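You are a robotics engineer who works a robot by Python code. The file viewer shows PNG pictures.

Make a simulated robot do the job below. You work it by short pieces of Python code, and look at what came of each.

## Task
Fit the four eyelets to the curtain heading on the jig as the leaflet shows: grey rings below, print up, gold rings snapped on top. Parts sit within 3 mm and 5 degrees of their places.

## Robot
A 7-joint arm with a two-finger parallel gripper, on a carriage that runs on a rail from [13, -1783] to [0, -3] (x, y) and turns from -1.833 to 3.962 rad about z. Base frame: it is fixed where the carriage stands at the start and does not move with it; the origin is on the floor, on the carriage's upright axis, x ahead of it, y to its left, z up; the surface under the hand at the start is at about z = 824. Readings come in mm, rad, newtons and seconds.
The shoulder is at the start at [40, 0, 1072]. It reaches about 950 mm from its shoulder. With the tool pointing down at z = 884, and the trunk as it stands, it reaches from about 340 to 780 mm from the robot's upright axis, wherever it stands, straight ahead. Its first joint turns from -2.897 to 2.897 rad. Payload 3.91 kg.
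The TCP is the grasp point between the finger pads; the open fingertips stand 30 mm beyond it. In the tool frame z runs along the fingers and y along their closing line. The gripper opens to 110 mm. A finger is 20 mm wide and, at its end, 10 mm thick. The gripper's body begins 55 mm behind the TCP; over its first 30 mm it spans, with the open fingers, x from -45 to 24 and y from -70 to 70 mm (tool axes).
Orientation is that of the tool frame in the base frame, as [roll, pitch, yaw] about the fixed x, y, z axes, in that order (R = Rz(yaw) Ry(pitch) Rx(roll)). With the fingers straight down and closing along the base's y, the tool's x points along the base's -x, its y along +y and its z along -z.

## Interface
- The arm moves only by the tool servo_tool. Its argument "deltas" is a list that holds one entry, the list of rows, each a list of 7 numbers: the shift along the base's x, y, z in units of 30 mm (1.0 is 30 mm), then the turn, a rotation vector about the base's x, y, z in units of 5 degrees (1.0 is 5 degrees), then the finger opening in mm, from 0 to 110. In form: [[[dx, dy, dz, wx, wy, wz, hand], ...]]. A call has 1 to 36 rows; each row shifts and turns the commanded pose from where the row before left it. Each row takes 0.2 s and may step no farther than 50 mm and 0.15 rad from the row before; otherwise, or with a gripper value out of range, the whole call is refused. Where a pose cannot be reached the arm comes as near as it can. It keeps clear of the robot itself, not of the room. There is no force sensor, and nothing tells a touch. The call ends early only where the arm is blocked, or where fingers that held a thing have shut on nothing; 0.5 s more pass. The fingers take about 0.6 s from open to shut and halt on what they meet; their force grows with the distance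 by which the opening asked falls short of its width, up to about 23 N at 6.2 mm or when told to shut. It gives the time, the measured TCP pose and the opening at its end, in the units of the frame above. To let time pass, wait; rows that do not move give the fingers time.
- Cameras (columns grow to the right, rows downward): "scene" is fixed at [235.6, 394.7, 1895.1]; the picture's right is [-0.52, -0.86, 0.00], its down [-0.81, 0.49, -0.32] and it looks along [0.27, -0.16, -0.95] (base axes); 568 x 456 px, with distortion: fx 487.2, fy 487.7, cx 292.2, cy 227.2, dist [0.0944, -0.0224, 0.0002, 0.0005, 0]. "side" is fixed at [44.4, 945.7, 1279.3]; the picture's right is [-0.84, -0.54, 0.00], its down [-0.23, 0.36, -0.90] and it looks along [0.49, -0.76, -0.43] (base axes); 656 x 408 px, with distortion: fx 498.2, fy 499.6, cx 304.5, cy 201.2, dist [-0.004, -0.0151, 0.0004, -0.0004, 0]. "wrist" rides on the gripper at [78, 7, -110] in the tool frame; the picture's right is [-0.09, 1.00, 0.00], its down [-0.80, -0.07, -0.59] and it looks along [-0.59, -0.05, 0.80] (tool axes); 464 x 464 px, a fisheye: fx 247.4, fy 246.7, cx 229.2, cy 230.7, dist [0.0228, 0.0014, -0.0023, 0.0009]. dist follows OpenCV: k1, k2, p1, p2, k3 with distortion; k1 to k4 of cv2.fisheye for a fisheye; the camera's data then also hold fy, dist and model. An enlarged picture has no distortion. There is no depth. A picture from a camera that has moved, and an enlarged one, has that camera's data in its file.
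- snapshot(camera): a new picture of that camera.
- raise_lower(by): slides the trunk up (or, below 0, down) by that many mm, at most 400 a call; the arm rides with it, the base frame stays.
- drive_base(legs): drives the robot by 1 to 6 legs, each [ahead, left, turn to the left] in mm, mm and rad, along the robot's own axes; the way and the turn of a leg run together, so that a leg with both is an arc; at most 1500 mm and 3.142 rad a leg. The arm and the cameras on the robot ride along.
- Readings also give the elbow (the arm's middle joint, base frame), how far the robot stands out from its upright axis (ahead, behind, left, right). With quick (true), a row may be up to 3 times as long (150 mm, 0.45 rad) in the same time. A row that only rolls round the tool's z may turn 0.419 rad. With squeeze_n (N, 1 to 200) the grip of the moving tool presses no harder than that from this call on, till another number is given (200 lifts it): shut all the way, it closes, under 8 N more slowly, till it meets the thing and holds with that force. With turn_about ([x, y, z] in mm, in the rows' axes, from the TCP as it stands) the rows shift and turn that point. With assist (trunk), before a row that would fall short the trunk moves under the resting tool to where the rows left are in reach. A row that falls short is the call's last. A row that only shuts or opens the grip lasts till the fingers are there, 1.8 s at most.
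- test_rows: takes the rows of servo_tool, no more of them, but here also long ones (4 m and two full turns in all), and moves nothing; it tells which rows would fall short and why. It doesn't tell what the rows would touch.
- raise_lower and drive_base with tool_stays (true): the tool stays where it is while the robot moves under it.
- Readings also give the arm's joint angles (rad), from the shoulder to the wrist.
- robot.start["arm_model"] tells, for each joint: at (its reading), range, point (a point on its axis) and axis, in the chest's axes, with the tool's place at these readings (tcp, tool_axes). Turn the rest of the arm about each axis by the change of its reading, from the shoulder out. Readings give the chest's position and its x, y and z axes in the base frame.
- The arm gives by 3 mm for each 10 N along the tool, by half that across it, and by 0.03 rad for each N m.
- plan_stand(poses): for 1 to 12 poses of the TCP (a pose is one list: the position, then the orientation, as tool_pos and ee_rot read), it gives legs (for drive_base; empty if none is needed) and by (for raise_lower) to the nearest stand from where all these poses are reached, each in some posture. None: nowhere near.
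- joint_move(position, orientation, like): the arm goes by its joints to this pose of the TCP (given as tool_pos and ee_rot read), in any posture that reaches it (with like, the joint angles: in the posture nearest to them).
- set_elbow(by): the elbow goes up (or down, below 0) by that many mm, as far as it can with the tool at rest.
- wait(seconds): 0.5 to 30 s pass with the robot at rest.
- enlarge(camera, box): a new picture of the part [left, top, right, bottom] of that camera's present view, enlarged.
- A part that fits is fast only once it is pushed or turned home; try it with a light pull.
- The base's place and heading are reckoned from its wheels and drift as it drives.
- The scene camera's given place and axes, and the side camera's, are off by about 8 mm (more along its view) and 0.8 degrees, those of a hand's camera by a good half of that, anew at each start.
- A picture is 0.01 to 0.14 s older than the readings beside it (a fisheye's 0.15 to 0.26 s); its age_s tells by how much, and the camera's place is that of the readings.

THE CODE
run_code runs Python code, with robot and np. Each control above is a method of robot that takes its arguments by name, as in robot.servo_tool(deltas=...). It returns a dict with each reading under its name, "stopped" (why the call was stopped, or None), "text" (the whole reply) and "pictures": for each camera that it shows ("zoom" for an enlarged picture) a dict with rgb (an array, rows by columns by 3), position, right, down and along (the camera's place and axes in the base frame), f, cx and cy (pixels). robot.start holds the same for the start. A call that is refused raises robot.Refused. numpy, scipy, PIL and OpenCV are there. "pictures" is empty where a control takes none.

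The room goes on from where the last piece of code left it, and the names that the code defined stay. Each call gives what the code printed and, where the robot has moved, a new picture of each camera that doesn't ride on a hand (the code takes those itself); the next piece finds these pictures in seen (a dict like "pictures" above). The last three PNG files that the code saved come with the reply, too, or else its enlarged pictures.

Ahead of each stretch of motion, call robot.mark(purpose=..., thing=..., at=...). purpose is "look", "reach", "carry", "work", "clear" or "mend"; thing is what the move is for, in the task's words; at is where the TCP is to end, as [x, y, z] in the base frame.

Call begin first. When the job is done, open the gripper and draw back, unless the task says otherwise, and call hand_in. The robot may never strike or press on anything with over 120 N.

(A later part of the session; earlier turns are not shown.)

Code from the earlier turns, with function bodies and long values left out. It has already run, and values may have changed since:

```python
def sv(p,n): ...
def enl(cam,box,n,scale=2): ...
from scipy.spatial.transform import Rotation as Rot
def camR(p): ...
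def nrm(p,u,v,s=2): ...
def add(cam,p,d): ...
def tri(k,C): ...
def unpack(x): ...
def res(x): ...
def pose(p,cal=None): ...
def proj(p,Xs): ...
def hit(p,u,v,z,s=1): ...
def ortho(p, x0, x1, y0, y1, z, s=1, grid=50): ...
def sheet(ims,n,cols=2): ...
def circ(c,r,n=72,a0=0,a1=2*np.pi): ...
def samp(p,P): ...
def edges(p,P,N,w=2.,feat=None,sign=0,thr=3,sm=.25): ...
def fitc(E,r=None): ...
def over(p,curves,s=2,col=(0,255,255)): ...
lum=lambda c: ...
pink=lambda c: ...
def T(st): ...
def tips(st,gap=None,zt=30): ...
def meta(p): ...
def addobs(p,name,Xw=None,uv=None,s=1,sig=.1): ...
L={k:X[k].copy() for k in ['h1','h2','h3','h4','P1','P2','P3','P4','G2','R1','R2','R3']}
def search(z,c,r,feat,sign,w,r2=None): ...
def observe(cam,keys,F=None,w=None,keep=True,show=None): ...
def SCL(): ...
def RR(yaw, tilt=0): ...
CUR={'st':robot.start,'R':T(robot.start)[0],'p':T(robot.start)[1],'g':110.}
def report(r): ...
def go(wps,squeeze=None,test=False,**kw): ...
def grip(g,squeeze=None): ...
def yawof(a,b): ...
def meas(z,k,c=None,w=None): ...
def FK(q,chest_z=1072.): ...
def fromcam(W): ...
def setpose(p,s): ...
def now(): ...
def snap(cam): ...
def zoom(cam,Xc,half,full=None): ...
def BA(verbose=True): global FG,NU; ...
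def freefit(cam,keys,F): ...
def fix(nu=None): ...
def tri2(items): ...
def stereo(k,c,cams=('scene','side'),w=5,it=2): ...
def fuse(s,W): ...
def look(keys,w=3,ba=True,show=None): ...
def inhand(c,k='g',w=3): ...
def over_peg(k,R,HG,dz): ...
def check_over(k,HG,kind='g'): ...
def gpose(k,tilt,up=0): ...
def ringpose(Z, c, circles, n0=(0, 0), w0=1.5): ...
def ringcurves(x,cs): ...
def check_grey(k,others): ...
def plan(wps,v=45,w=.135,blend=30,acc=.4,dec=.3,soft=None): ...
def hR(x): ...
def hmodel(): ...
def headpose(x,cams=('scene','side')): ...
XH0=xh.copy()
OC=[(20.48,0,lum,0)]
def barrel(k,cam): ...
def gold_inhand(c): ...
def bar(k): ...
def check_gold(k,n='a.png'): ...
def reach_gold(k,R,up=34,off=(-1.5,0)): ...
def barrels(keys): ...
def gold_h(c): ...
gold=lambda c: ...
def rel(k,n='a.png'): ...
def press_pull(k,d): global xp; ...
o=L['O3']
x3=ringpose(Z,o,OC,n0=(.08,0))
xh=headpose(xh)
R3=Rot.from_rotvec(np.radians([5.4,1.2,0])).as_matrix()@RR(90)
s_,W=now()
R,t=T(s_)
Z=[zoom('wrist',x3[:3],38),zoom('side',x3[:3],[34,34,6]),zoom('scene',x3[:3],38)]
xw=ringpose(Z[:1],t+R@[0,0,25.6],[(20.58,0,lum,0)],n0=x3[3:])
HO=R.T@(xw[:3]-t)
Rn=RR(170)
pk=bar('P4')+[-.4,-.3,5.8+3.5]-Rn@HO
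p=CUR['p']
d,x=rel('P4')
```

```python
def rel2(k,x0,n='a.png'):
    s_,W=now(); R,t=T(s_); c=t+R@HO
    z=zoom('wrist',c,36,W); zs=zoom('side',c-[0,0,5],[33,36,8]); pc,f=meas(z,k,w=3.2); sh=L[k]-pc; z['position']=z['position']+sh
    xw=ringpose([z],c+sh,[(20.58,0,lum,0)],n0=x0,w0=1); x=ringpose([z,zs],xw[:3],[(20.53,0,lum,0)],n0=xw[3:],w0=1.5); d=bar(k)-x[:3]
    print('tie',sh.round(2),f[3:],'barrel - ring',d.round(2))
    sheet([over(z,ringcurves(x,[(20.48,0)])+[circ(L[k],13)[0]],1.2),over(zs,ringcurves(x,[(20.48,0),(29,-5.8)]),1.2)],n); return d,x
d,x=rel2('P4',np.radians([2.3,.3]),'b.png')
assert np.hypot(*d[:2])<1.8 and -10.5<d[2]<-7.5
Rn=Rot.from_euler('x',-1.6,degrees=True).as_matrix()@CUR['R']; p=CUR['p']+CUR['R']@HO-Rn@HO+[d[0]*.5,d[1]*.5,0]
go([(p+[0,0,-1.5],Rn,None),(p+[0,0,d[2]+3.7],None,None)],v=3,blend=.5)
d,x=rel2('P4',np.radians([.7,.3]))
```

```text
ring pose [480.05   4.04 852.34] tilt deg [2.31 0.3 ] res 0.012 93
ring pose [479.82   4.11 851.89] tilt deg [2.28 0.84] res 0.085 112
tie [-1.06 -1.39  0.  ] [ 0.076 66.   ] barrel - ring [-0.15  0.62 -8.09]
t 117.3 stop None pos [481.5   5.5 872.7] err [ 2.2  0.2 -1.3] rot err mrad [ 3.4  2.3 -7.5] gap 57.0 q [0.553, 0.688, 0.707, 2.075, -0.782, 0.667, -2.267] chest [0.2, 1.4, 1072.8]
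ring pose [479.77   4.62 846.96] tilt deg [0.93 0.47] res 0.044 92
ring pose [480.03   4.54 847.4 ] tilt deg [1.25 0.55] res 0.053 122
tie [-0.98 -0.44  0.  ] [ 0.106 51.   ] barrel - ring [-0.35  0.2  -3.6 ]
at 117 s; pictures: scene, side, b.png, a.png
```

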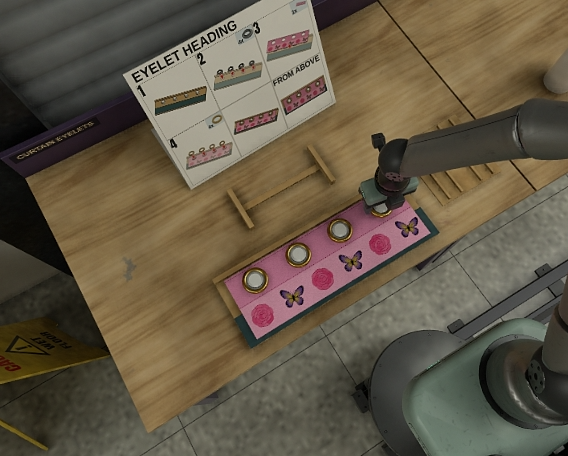

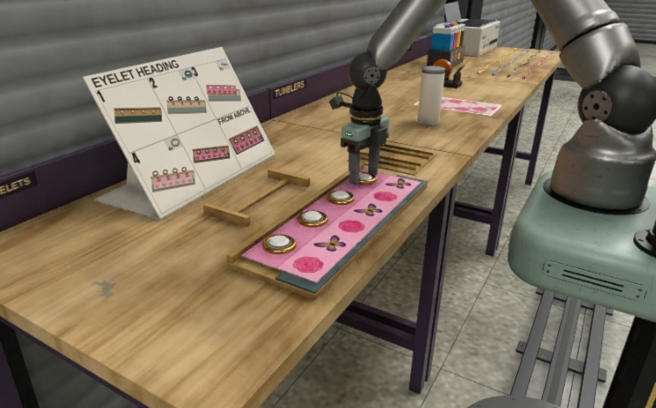

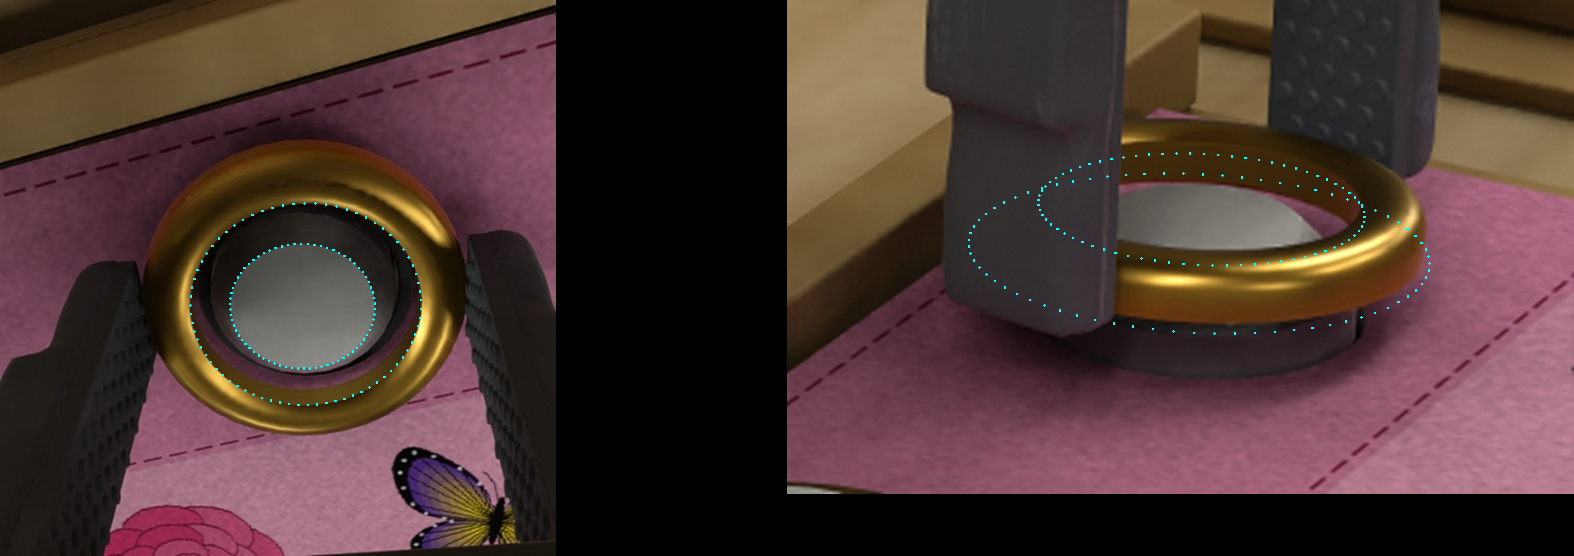

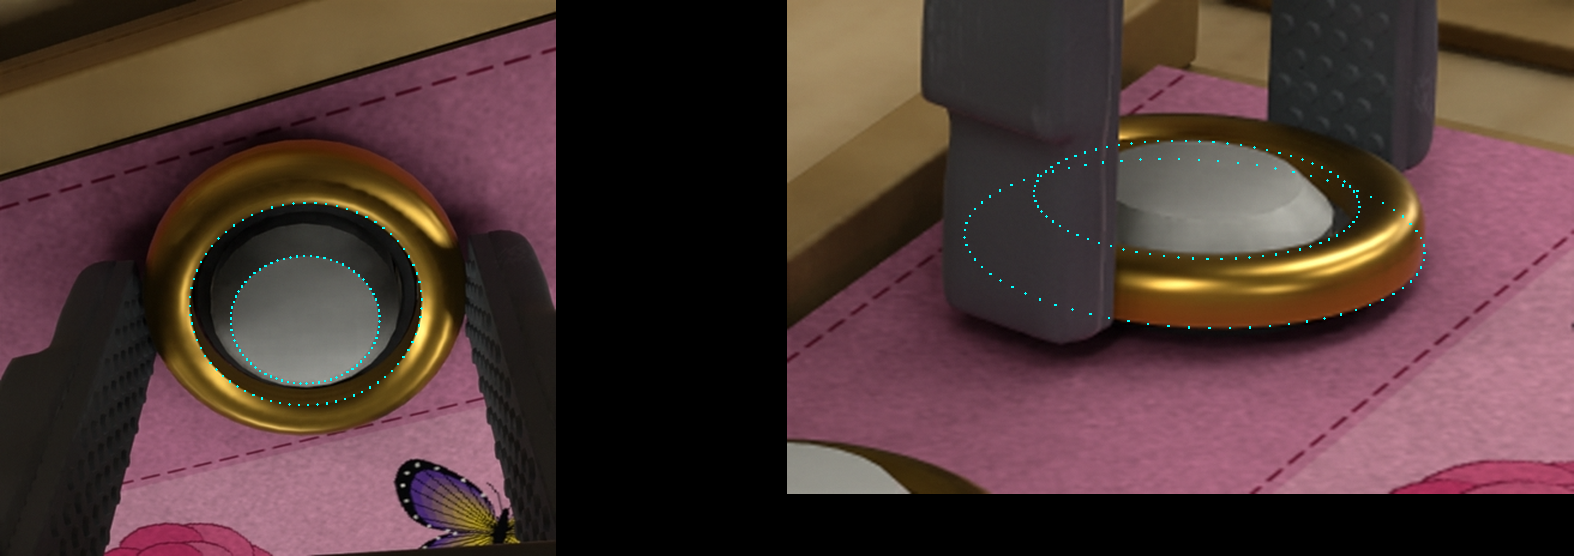

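```python
press_pull('P4',np.array([-.5,.2,-4.0]))
```

```text
t 118.6 stop None pos [480.5   5.8 868.8] err [1.3 0.5 8.5] rot err mrad [ 5.4 -3.2 -9.5] gap 57.0 q [0.546, 0.698, 0.698, 2.075, -0.792, 0.654, -2.258] chest [-1.6, -0.2, 1072.8]
t 120.0 stop None pos [481.7   5.7 871.8] err [ 2.5  0.4 -0.9] rot err mrad [ 2.   0.5 -7.5] gap 57.0 q [0.552, 0.689, 0.705, 2.073, -0.784, 0.667, -2.265] chest [0.2, -0.2, 1072.5]
heading [478.88 170.16 837.96] [-0.   -0.07  0.46] res 0.052 682
  P1 hole [477.56 335.38 837.95] edge z 835.31 when flat - peg [-0.08  0.03]
  P2 hole [478.44 225.23 837.95] edge z 835.32 when flat - peg [0.2 0.1]
  P3 hole [479.32 115.09 837.96] edge z 835.33 when flat - peg [0.42 0.03]
  P4 hole [480.19   4.94 837.97] edge z 835.33 when flat - peg [0.65 0.03]
at 120 s; pictures: scene, side, a.png
```

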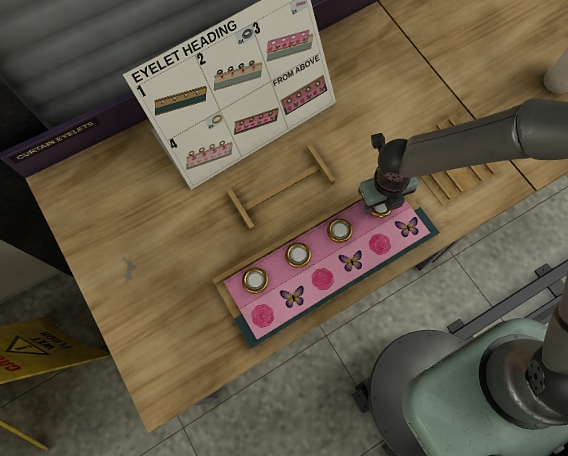

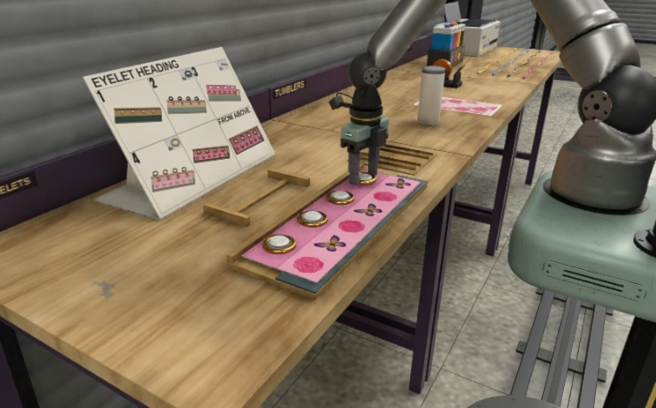

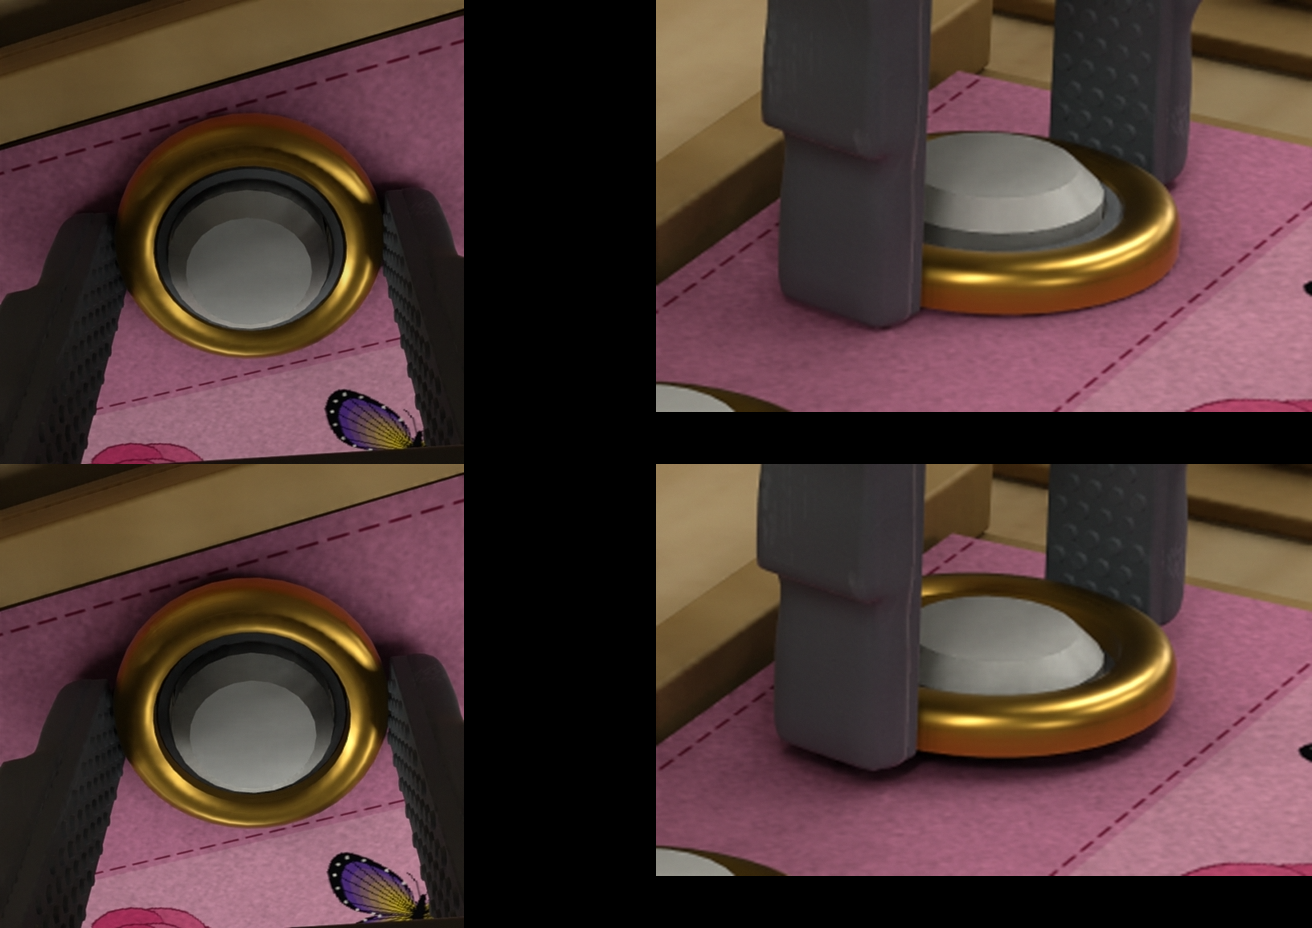

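```python
p=CUR['p']
robot.mark(purpose='mend',thing='gold ring (grip anew, level)',at=(p+[0,0,-1.5]).tolist())
go([(p+[-.2,0,-2.6],None,None)],v=5)
grip(65)
Rn=RR(170); q=CUR['p']+CUR['R']@HO-Rn@HO+[0,0,1.0]
go([(q,Rn,None)],v=5)
s_,W=now(); R,t=T(s_); z=zoom('wrist',bar('P4'),36,W); xw=ringpose([z],bar('P4')+[1,.5,0],[(20.58,0,lum,0)],w0=1.5); print(R.T@(xw[:3]-t))
sheet([over(z,ringcurves(xw,[(20.5,0)]),1.3),over(zoom('side',bar('P4'),[33,38,8]),[],1.5)],'a.png')
```

```text
t 120.9 stop None pos [481.6   5.3 871.4] err [ 2.6 -0.   1.3] rot err mrad [ 2.   0.5 -7.5] gap 57.0 q [0.548, 0.693, 0.702, 2.075, -0.787, 0.661, -2.262] chest [0.3, -0.2, 1072.6]
t 121.5 stop None pos [481.6   5.3 871.4] err [ 2.6 -0.   1.3] rot err mrad [ 2.   0.5 -7.5] gap 64.7 q [0.548, 0.693, 0.702, 2.075, -0.787, 0.661, -2.262] chest [0.3, -0.2, 1072.6]
t 122.3 stop None pos [480.8   4.3 873.2] err [ 1.8 -0.3  2.1] rot err mrad [ 4.5 -0.8 -6.5] gap 64.7 q [0.581, 0.696, 0.724, 2.077, -0.766, 0.654, -2.295] chest [0.2, -0.4, 1072.6]
ring pose [480.2    5.25 845.14] tilt deg [0.34 0.81] res 0.043 87
[-0.8   -0.224 26.86 ]
at 122 s; pictures: scene, side, a.png
```

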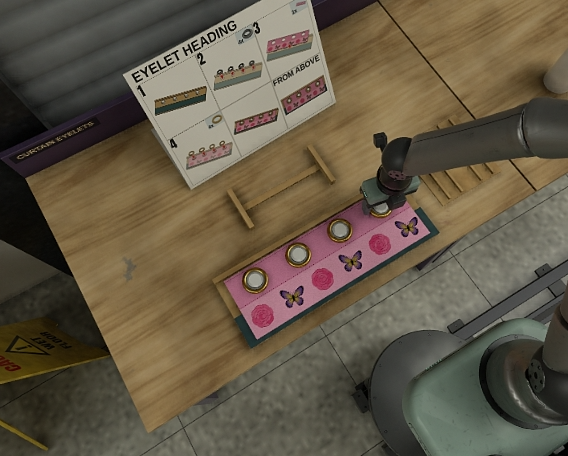

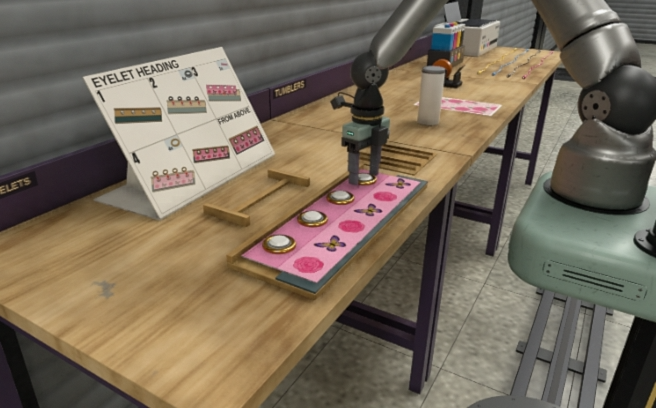

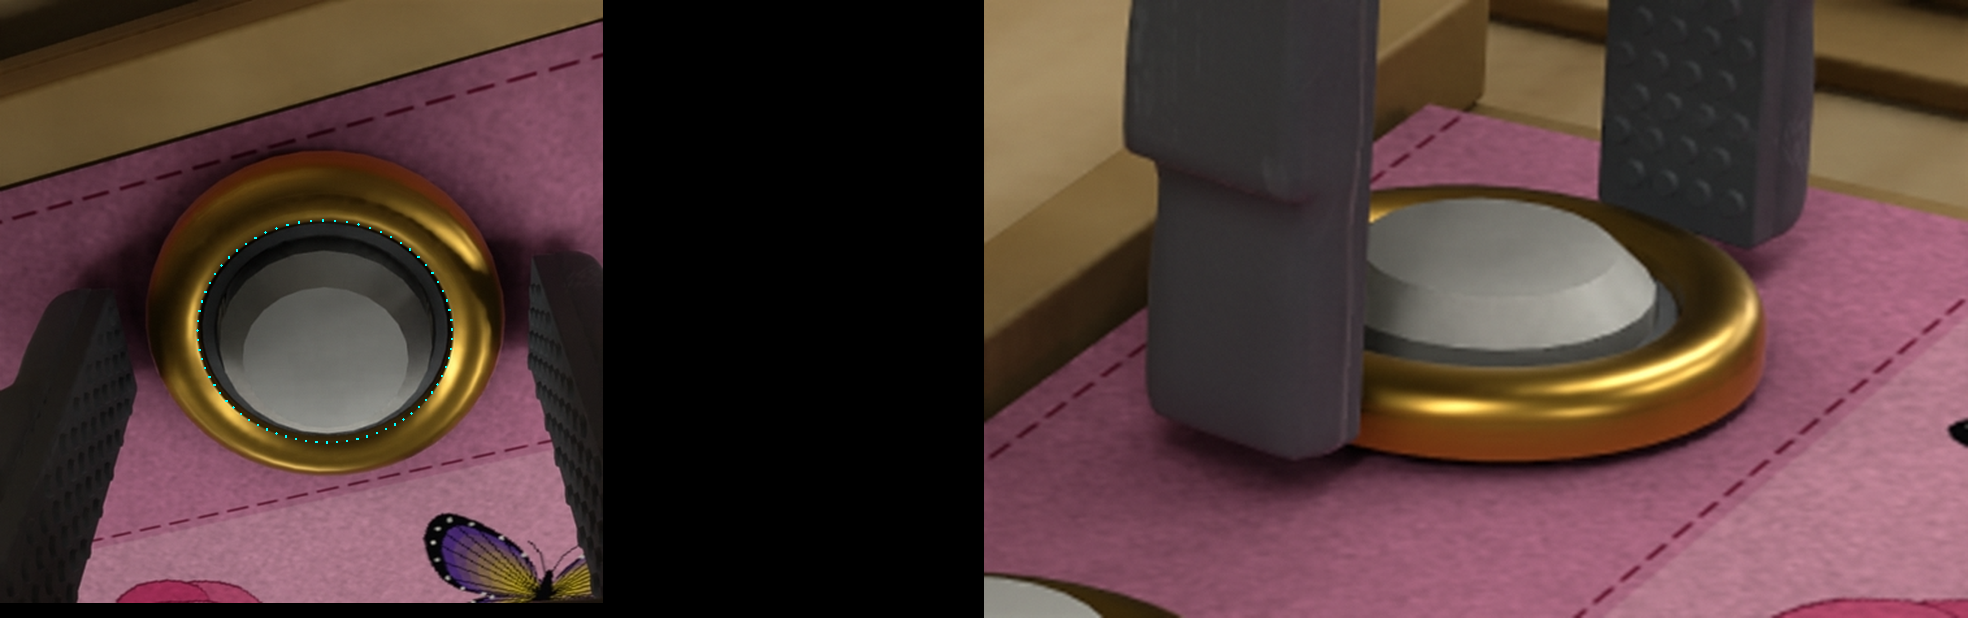

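```python
grip(0,23)
assert 53<CUR['st']['finger_gap']<60
pseat=CUR['p'].copy()
robot.mark(purpose='work',thing='gold ring (lift clear, to press again)',at=(pseat+[0,0,6.5]).tolist())
go([(pseat+[0,0,7],None,None)],v=5)
HO=np.array([-.8,-.1,26.3]); d,x=rel('P4'); ringpose([zoom('wrist',x[:3],34)],x[:3]+[1,.5,0],[(20.58,0,lum,0)]);
```

```text
t 123.2 stop None pos [480.8   4.6 873.2] err [ 1.8 -0.   2.1] rot err mrad [ 4.5 -0.8 -6.5] gap 56.5 q [0.581, 0.696, 0.724, 2.077, -0.766, 0.654, -2.295] chest [0.3, -0.2, 1072.6]
t 124.1 stop None pos [480.1   4.  878. ] err [ 1.1 -0.6 -0.1] rot err mrad [ 2.9  1.5 -6.5] gap 56.5 q [0.59, 0.686, 0.737, 2.075, -0.752, 0.668, -2.304] chest [0.2, -0.1, 1072.6]
peg tie [ 0.36 -0.81] [ 0.057 54.   ] edge tie x -0.55 50
ray shift [-0.15  2.4 ] r 20.49 tool [480.53   4.54 878.09] barrel - ring [-0.81  1.11 -9.11] in hand [ 0.55  0.07 25.17]
ring pose [479.93   4.83 850.86] tilt deg [-0.25  0.26] res 0.014 91
at 124 s; pictures: scene, side, a.png
```

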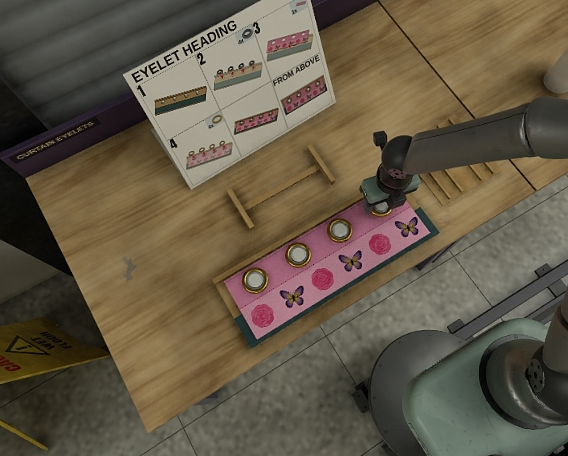

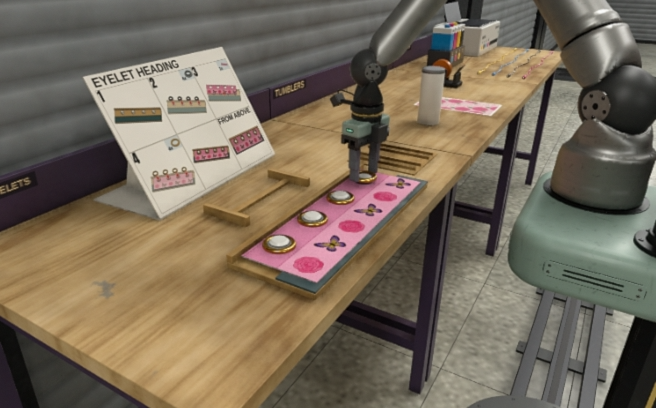

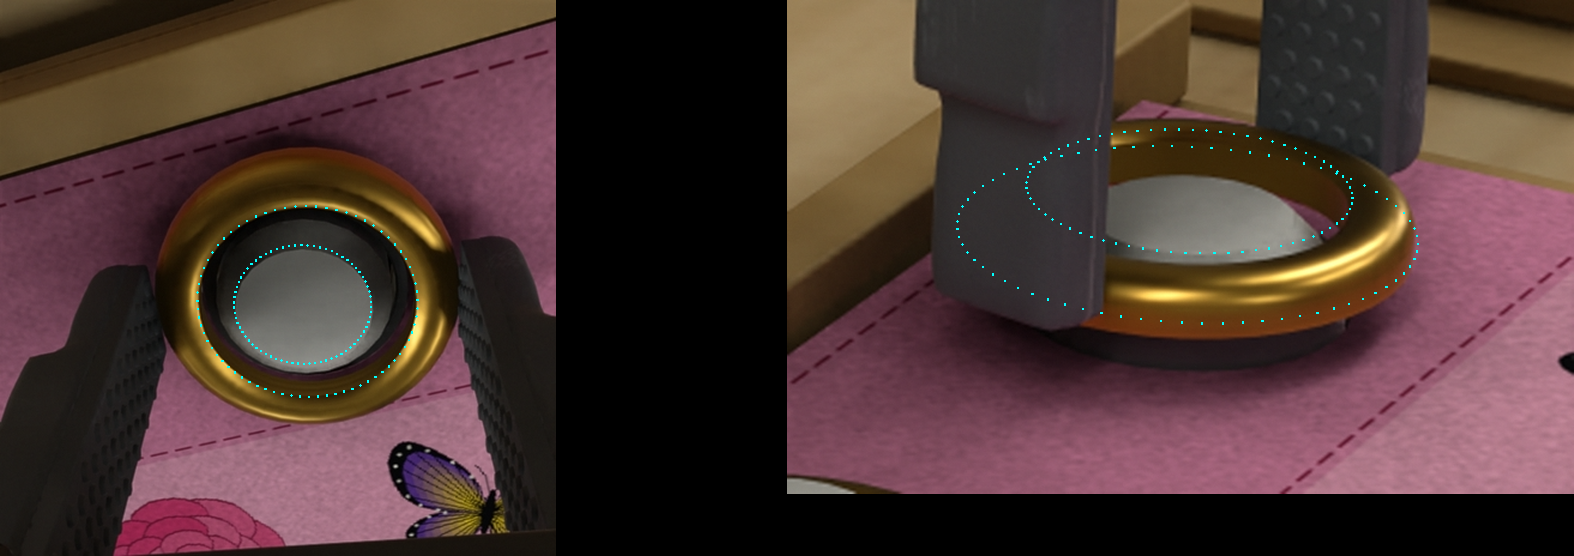

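```python
robot.mark(purpose='work',thing='gold ring (press home)',at=(pseat-[0,0,1.5]).tolist())
go([(pseat+[0,.4,6],None,None),(pseat+[0,.4,2],None,None)],v=3,blend=.4)
HO=np.array([-.6,0,26.8]); d,x=rel2('P4',(0,0),'b.png')
assert d[2]>-4.5 and np.hypot(*d[:2])<1.2
press_pull('P4',d)
```

```text
t 125.4 stop None pos [481.2   6.1 873.4] err [2.2 1.1 0.3] rot err mrad [ 4.9  1.2 -6.5] gap 56.5 q [0.581, 0.695, 0.726, 2.075, -0.763, 0.658, -2.295] chest [0.3, -0.2, 1072.6]
ring pose [479.96   5.26 845.29] tilt deg [-0.16  0.84] res 0.009 85
ring pose [480.11   5.23 845.52] tilt deg [-0.15  1.07] res 0.037 103
tie [-0.83 -0.94  0.  ] [ 0.124 63.   ] barrel - ring [-0.44 -0.49 -1.72]
t 126.9 stop None pos [481.3   5.2 868.8] err [2.4 0.4 7.1] rot err mrad [ 0.4 -1.1 -7.5] gap 56.6 q [0.571, 0.707, 0.714, 2.072, -0.775, 0.651, -2.286] chest [-1.5, -0.1, 1071.9]
t 128.2 stop None pos [481.6   4.6 873. ] err [ 2.7 -0.2 -1.1] rot err mrad [-5.9 -1.  -2.5] gap 56.6 q [0.572, 0.693, 0.721, 2.075, -0.77, 0.66, -2.292] chest [0.6, 0.7, 1071.9]
heading [478.2  170.29 841.02] [-0.41 -0.01  0.73] res 0.052 675
  P1 hole [476.1  335.5  839.83] edge z 837.3 when flat - peg [-1.54  0.12]
  P2 hole [477.5  225.36 840.62] edge z 838.09 when flat - peg [-0.73  0.21]
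  P3 hole [478.9  115.22 841.42] edge z 838.89 when flat - peg [0.   0.14]
  P4 hole [480.31   5.08 842.21] edge z 839.69 when flat - peg [0.76 0.15]
at 128 s; pictures: scene, side, b.png, a.png
```

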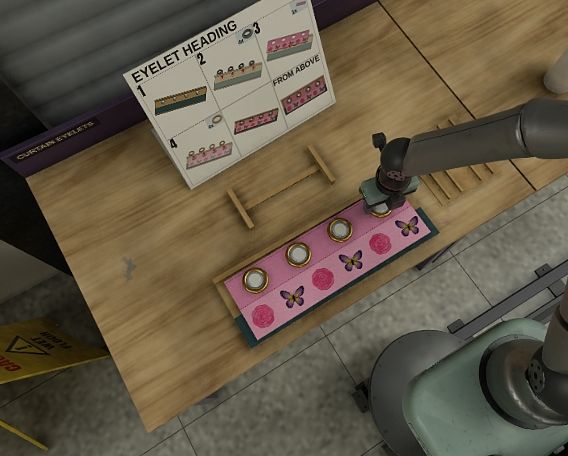

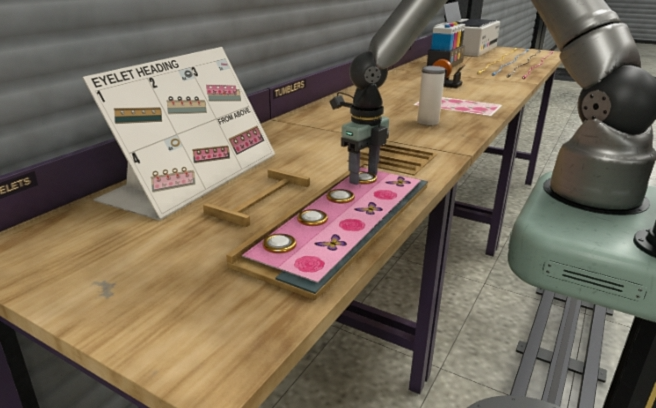

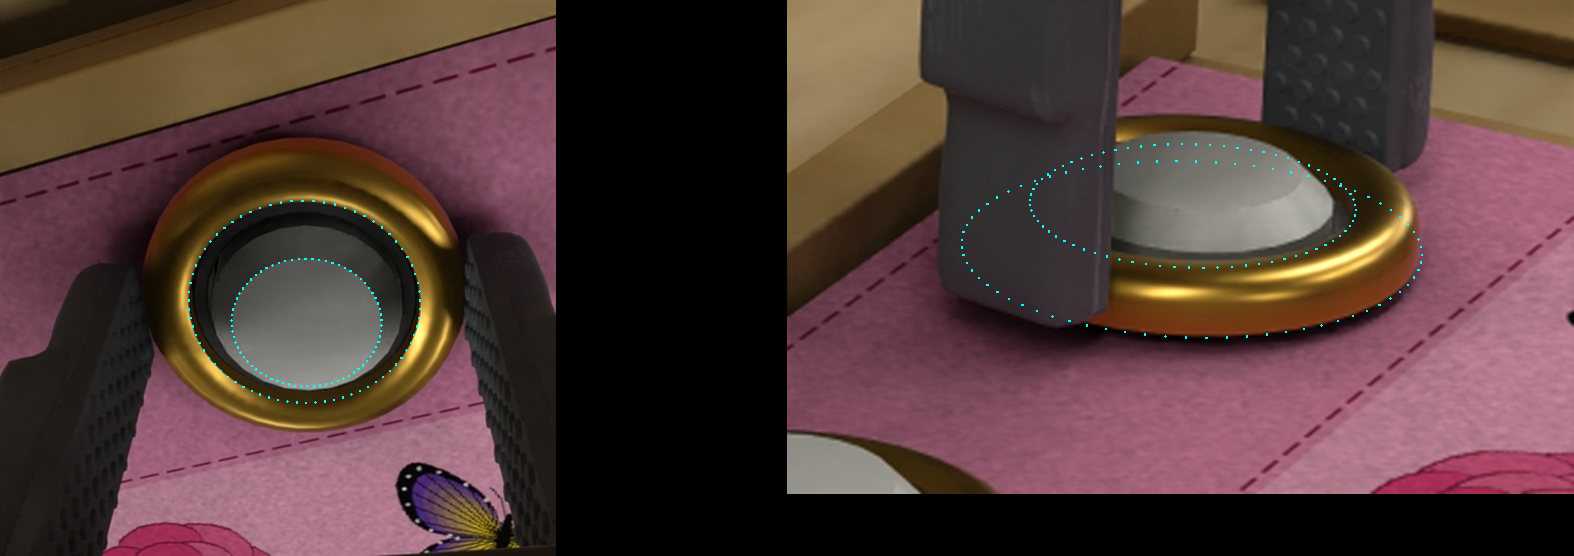

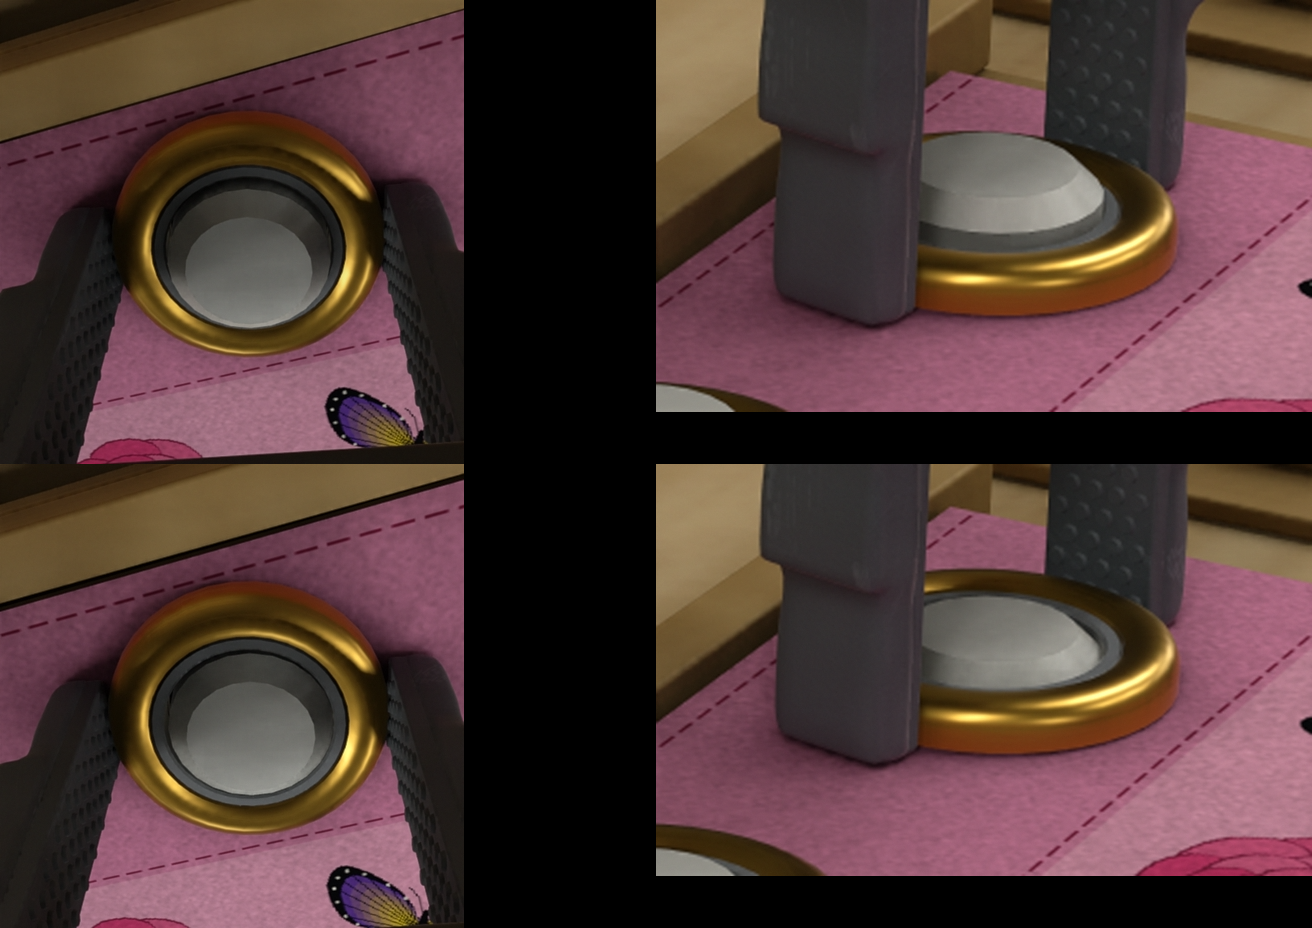

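```python
sheet([zoom('side',L[k]-[0,0,6],[26,26,5]) for k in('P1','P2','P3','P4')],'a.png')
```

```text
at 128 s; pictures: a.png
```

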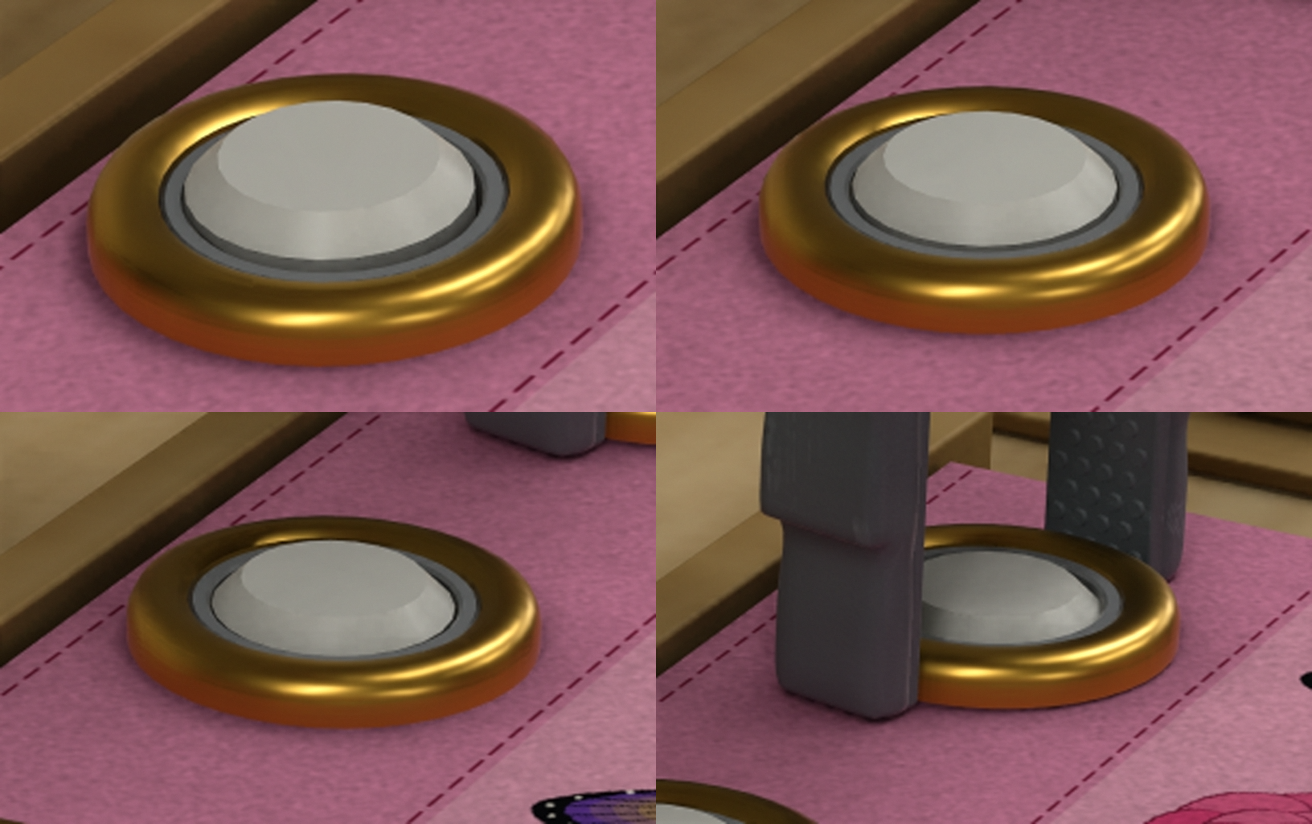

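```python
robot.mark(purpose='work',thing='gold ring (set back after the pull)',at=(CUR['p']+[0,0,-5]).tolist())
go([(CUR['p']+[-.2,0,-5],Rot.from_euler('z',-.15,degrees=True).as_matrix()@CUR['R'],None)],v=5)
p=CUR['p']; end=np.array([486,-90,1060.])
robot.mark(purpose='clear',thing='gold ring',at=end.tolist())
grip(70)
xh=headpose(XH0)
assert abs(xh[2]-837.9)<.4
go([(p+[0,0,45],None,70),(end,None,110)],blend=20)
xh=headpose(xh)
ims=[]
for k in('P1','P2','P3','P4'):
    c=np.r_[L[k][:2],843.8]; zc=zoom('scene',c,34); zs=zoom('side',c,[28,28,5])
    f=fitc(edges(zc,*circ(c,20.5),1.6,gold,1,thr=10)); print(k,'gold ring - peg',(f[:2]-c[:2]).round(2),f[2:]); ims.append(zs)
sheet(ims,'a.png'); enl('scene',[200,165,450,360],'b.png');
```

```text
t 129.3 stop None pos [479.4   5.8 868.3] err [ 0.7  1.  -0.8] rot err mrad [-1.7 -0.7  1.2] gap 56.6 q [0.571, 0.702, 0.714, 2.079, -0.777, 0.648, -2.288] chest [0.6, 0.7, 1072.0]
t 129.8 stop None pos [479.5   5.7 868.4] err [ 0.8  0.9 -0.7] rot err mrad [-1.7 -0.7  1.2] gap 69.6 q [0.571, 0.702, 0.716, 2.079, -0.777, 0.648, -2.288] chest [0.6, 0.7, 1072.0]
heading [478.12 169.92 837.95] [-0.01 -0.1   0.54] res 0.052 665
  P1 hole [476.57 335.14 837.91] edge z 835.21 when flat - peg [-1.07 -0.22]
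  P2 hole [477.61 224.99 837.93] edge z 835.24 when flat - peg [-0.63 -0.14]
  P3 hole [478.64 114.85 837.96] edge z 835.27 when flat - peg [-0.25 -0.21]
  P4 hole [479.68   4.7  837.99] edge z 835.29 when flat - peg [ 0.14 -0.21]
t 131.9 stop None pos [ 487.7  -89.2 1059.9] err [ 1.7  0.8 -0.1] rot err mrad [ 0.8  0.9 -6.8] gap 109.8 q [1.031, 0.433, 1.044, 1.888, -0.428, 1.065, -2.773] chest [0.6, 0.7, 1071.5]
heading [478.12 169.94 837.95] [ 0.   -0.09  0.55] res 0.098 745
  P1 hole [476.53 335.16 837.96] edge z 835.29 when flat - peg [-1.11 -0.2 ]
  P2 hole [477.59 225.01 837.96] edge z 835.28 when flat - peg [-0.65 -0.12]
  P3 hole [478.65 114.87 837.95] edge z 835.28 when flat - peg [-0.25 -0.19]
  P4 hole [479.71   4.72 837.95] edge z 835.28 when flat - peg [ 0.17 -0.19]
P1 gold ring - peg [-0.38 -0.56] [20.21   0.033 72.   ]
P2 gold ring - peg [-0.29  0.18] [20.224  0.042 72.   ]
P3 gold ring - peg [-0.73  0.12] [20.231  0.045 72.   ]
P4 gold ring - peg [-0.39 -0.43] [20.213  0.034 72.   ]
at 132 s; pictures: scene, side, a.png, b.png
```

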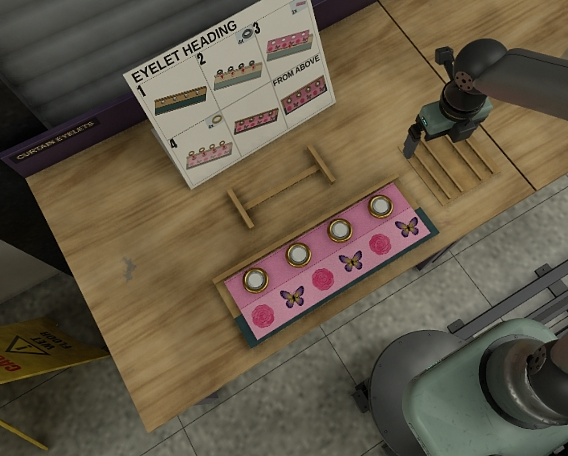

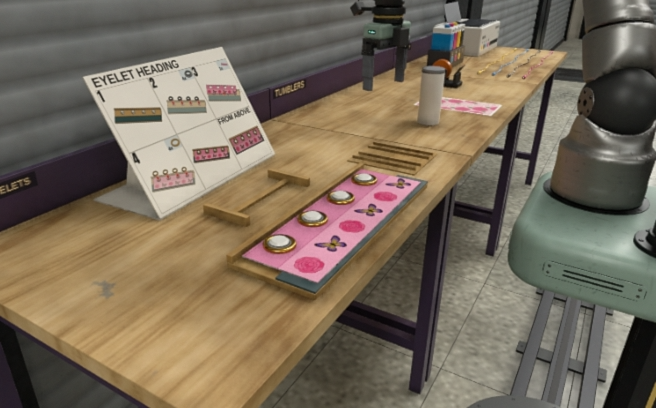

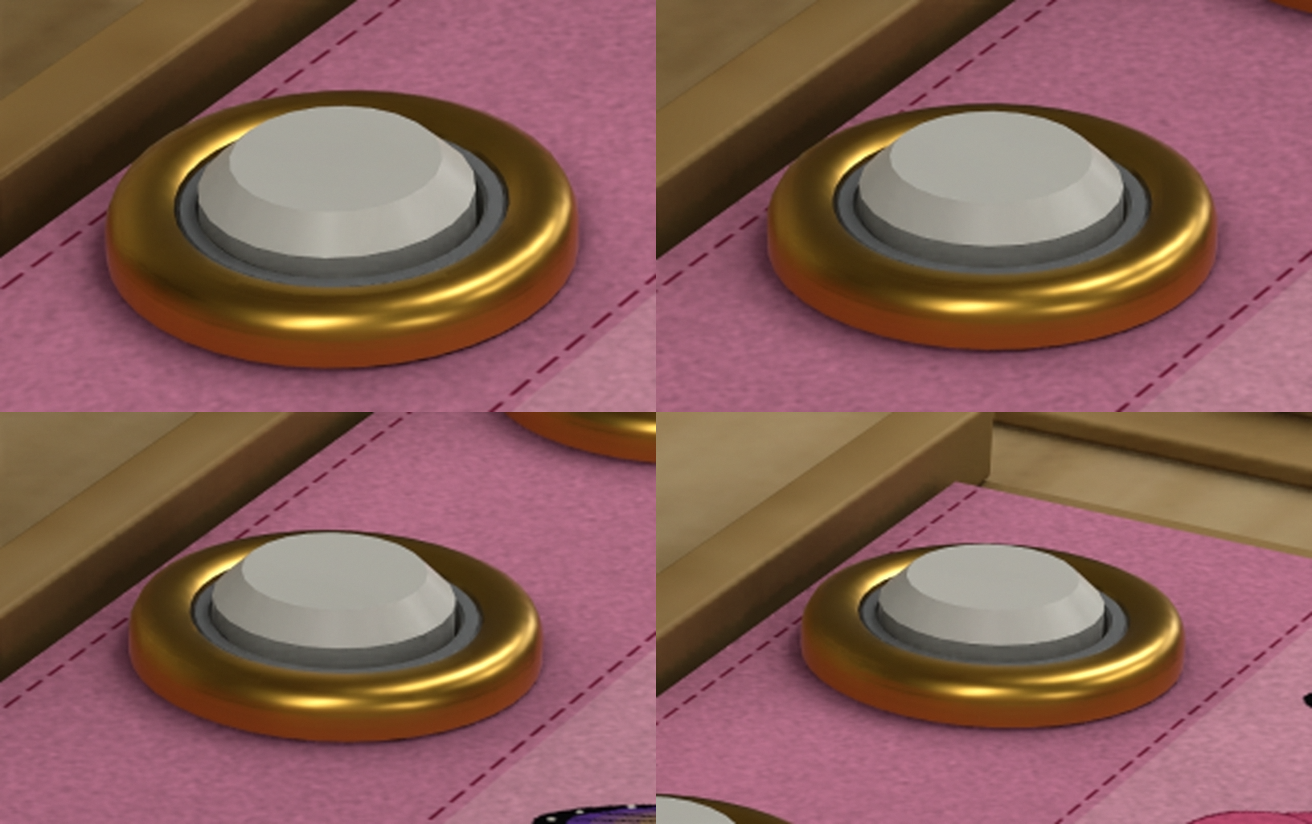

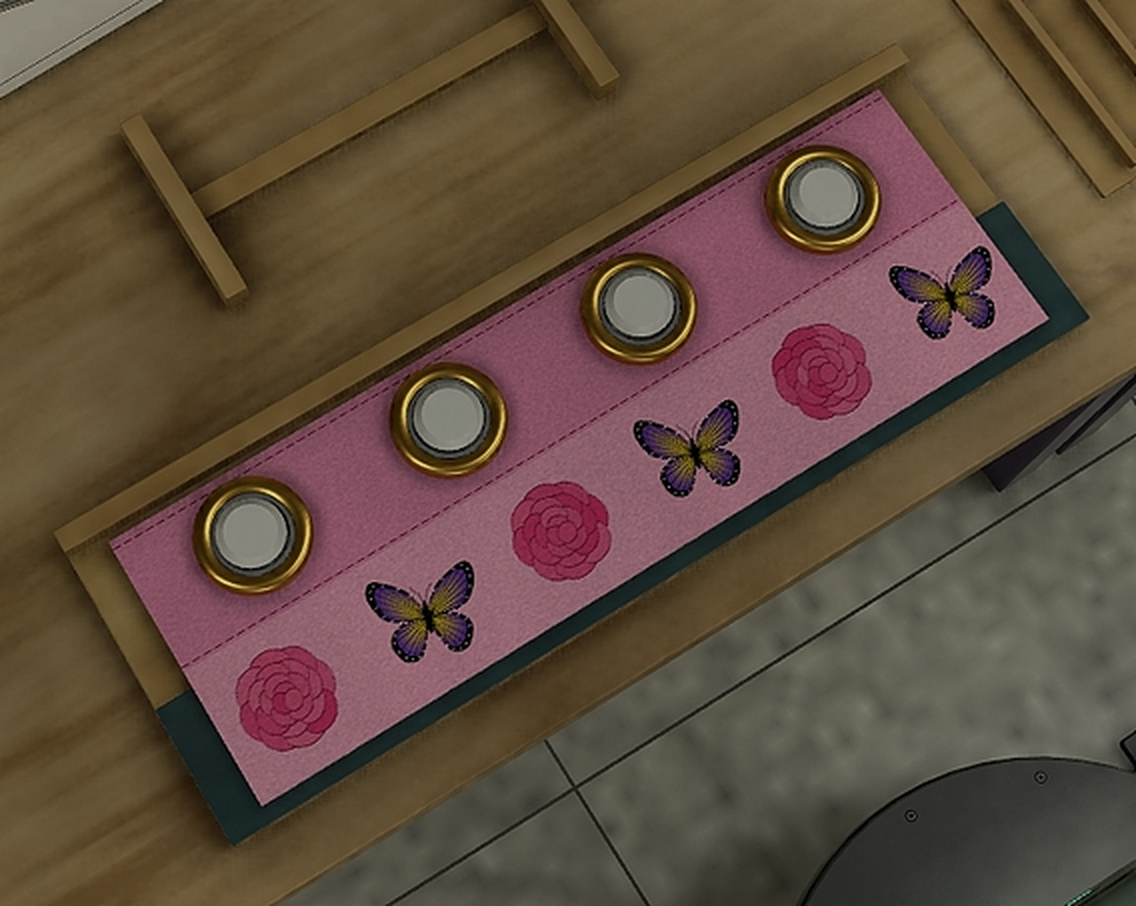

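Request:
hand_in()

```text
Handed in.
```

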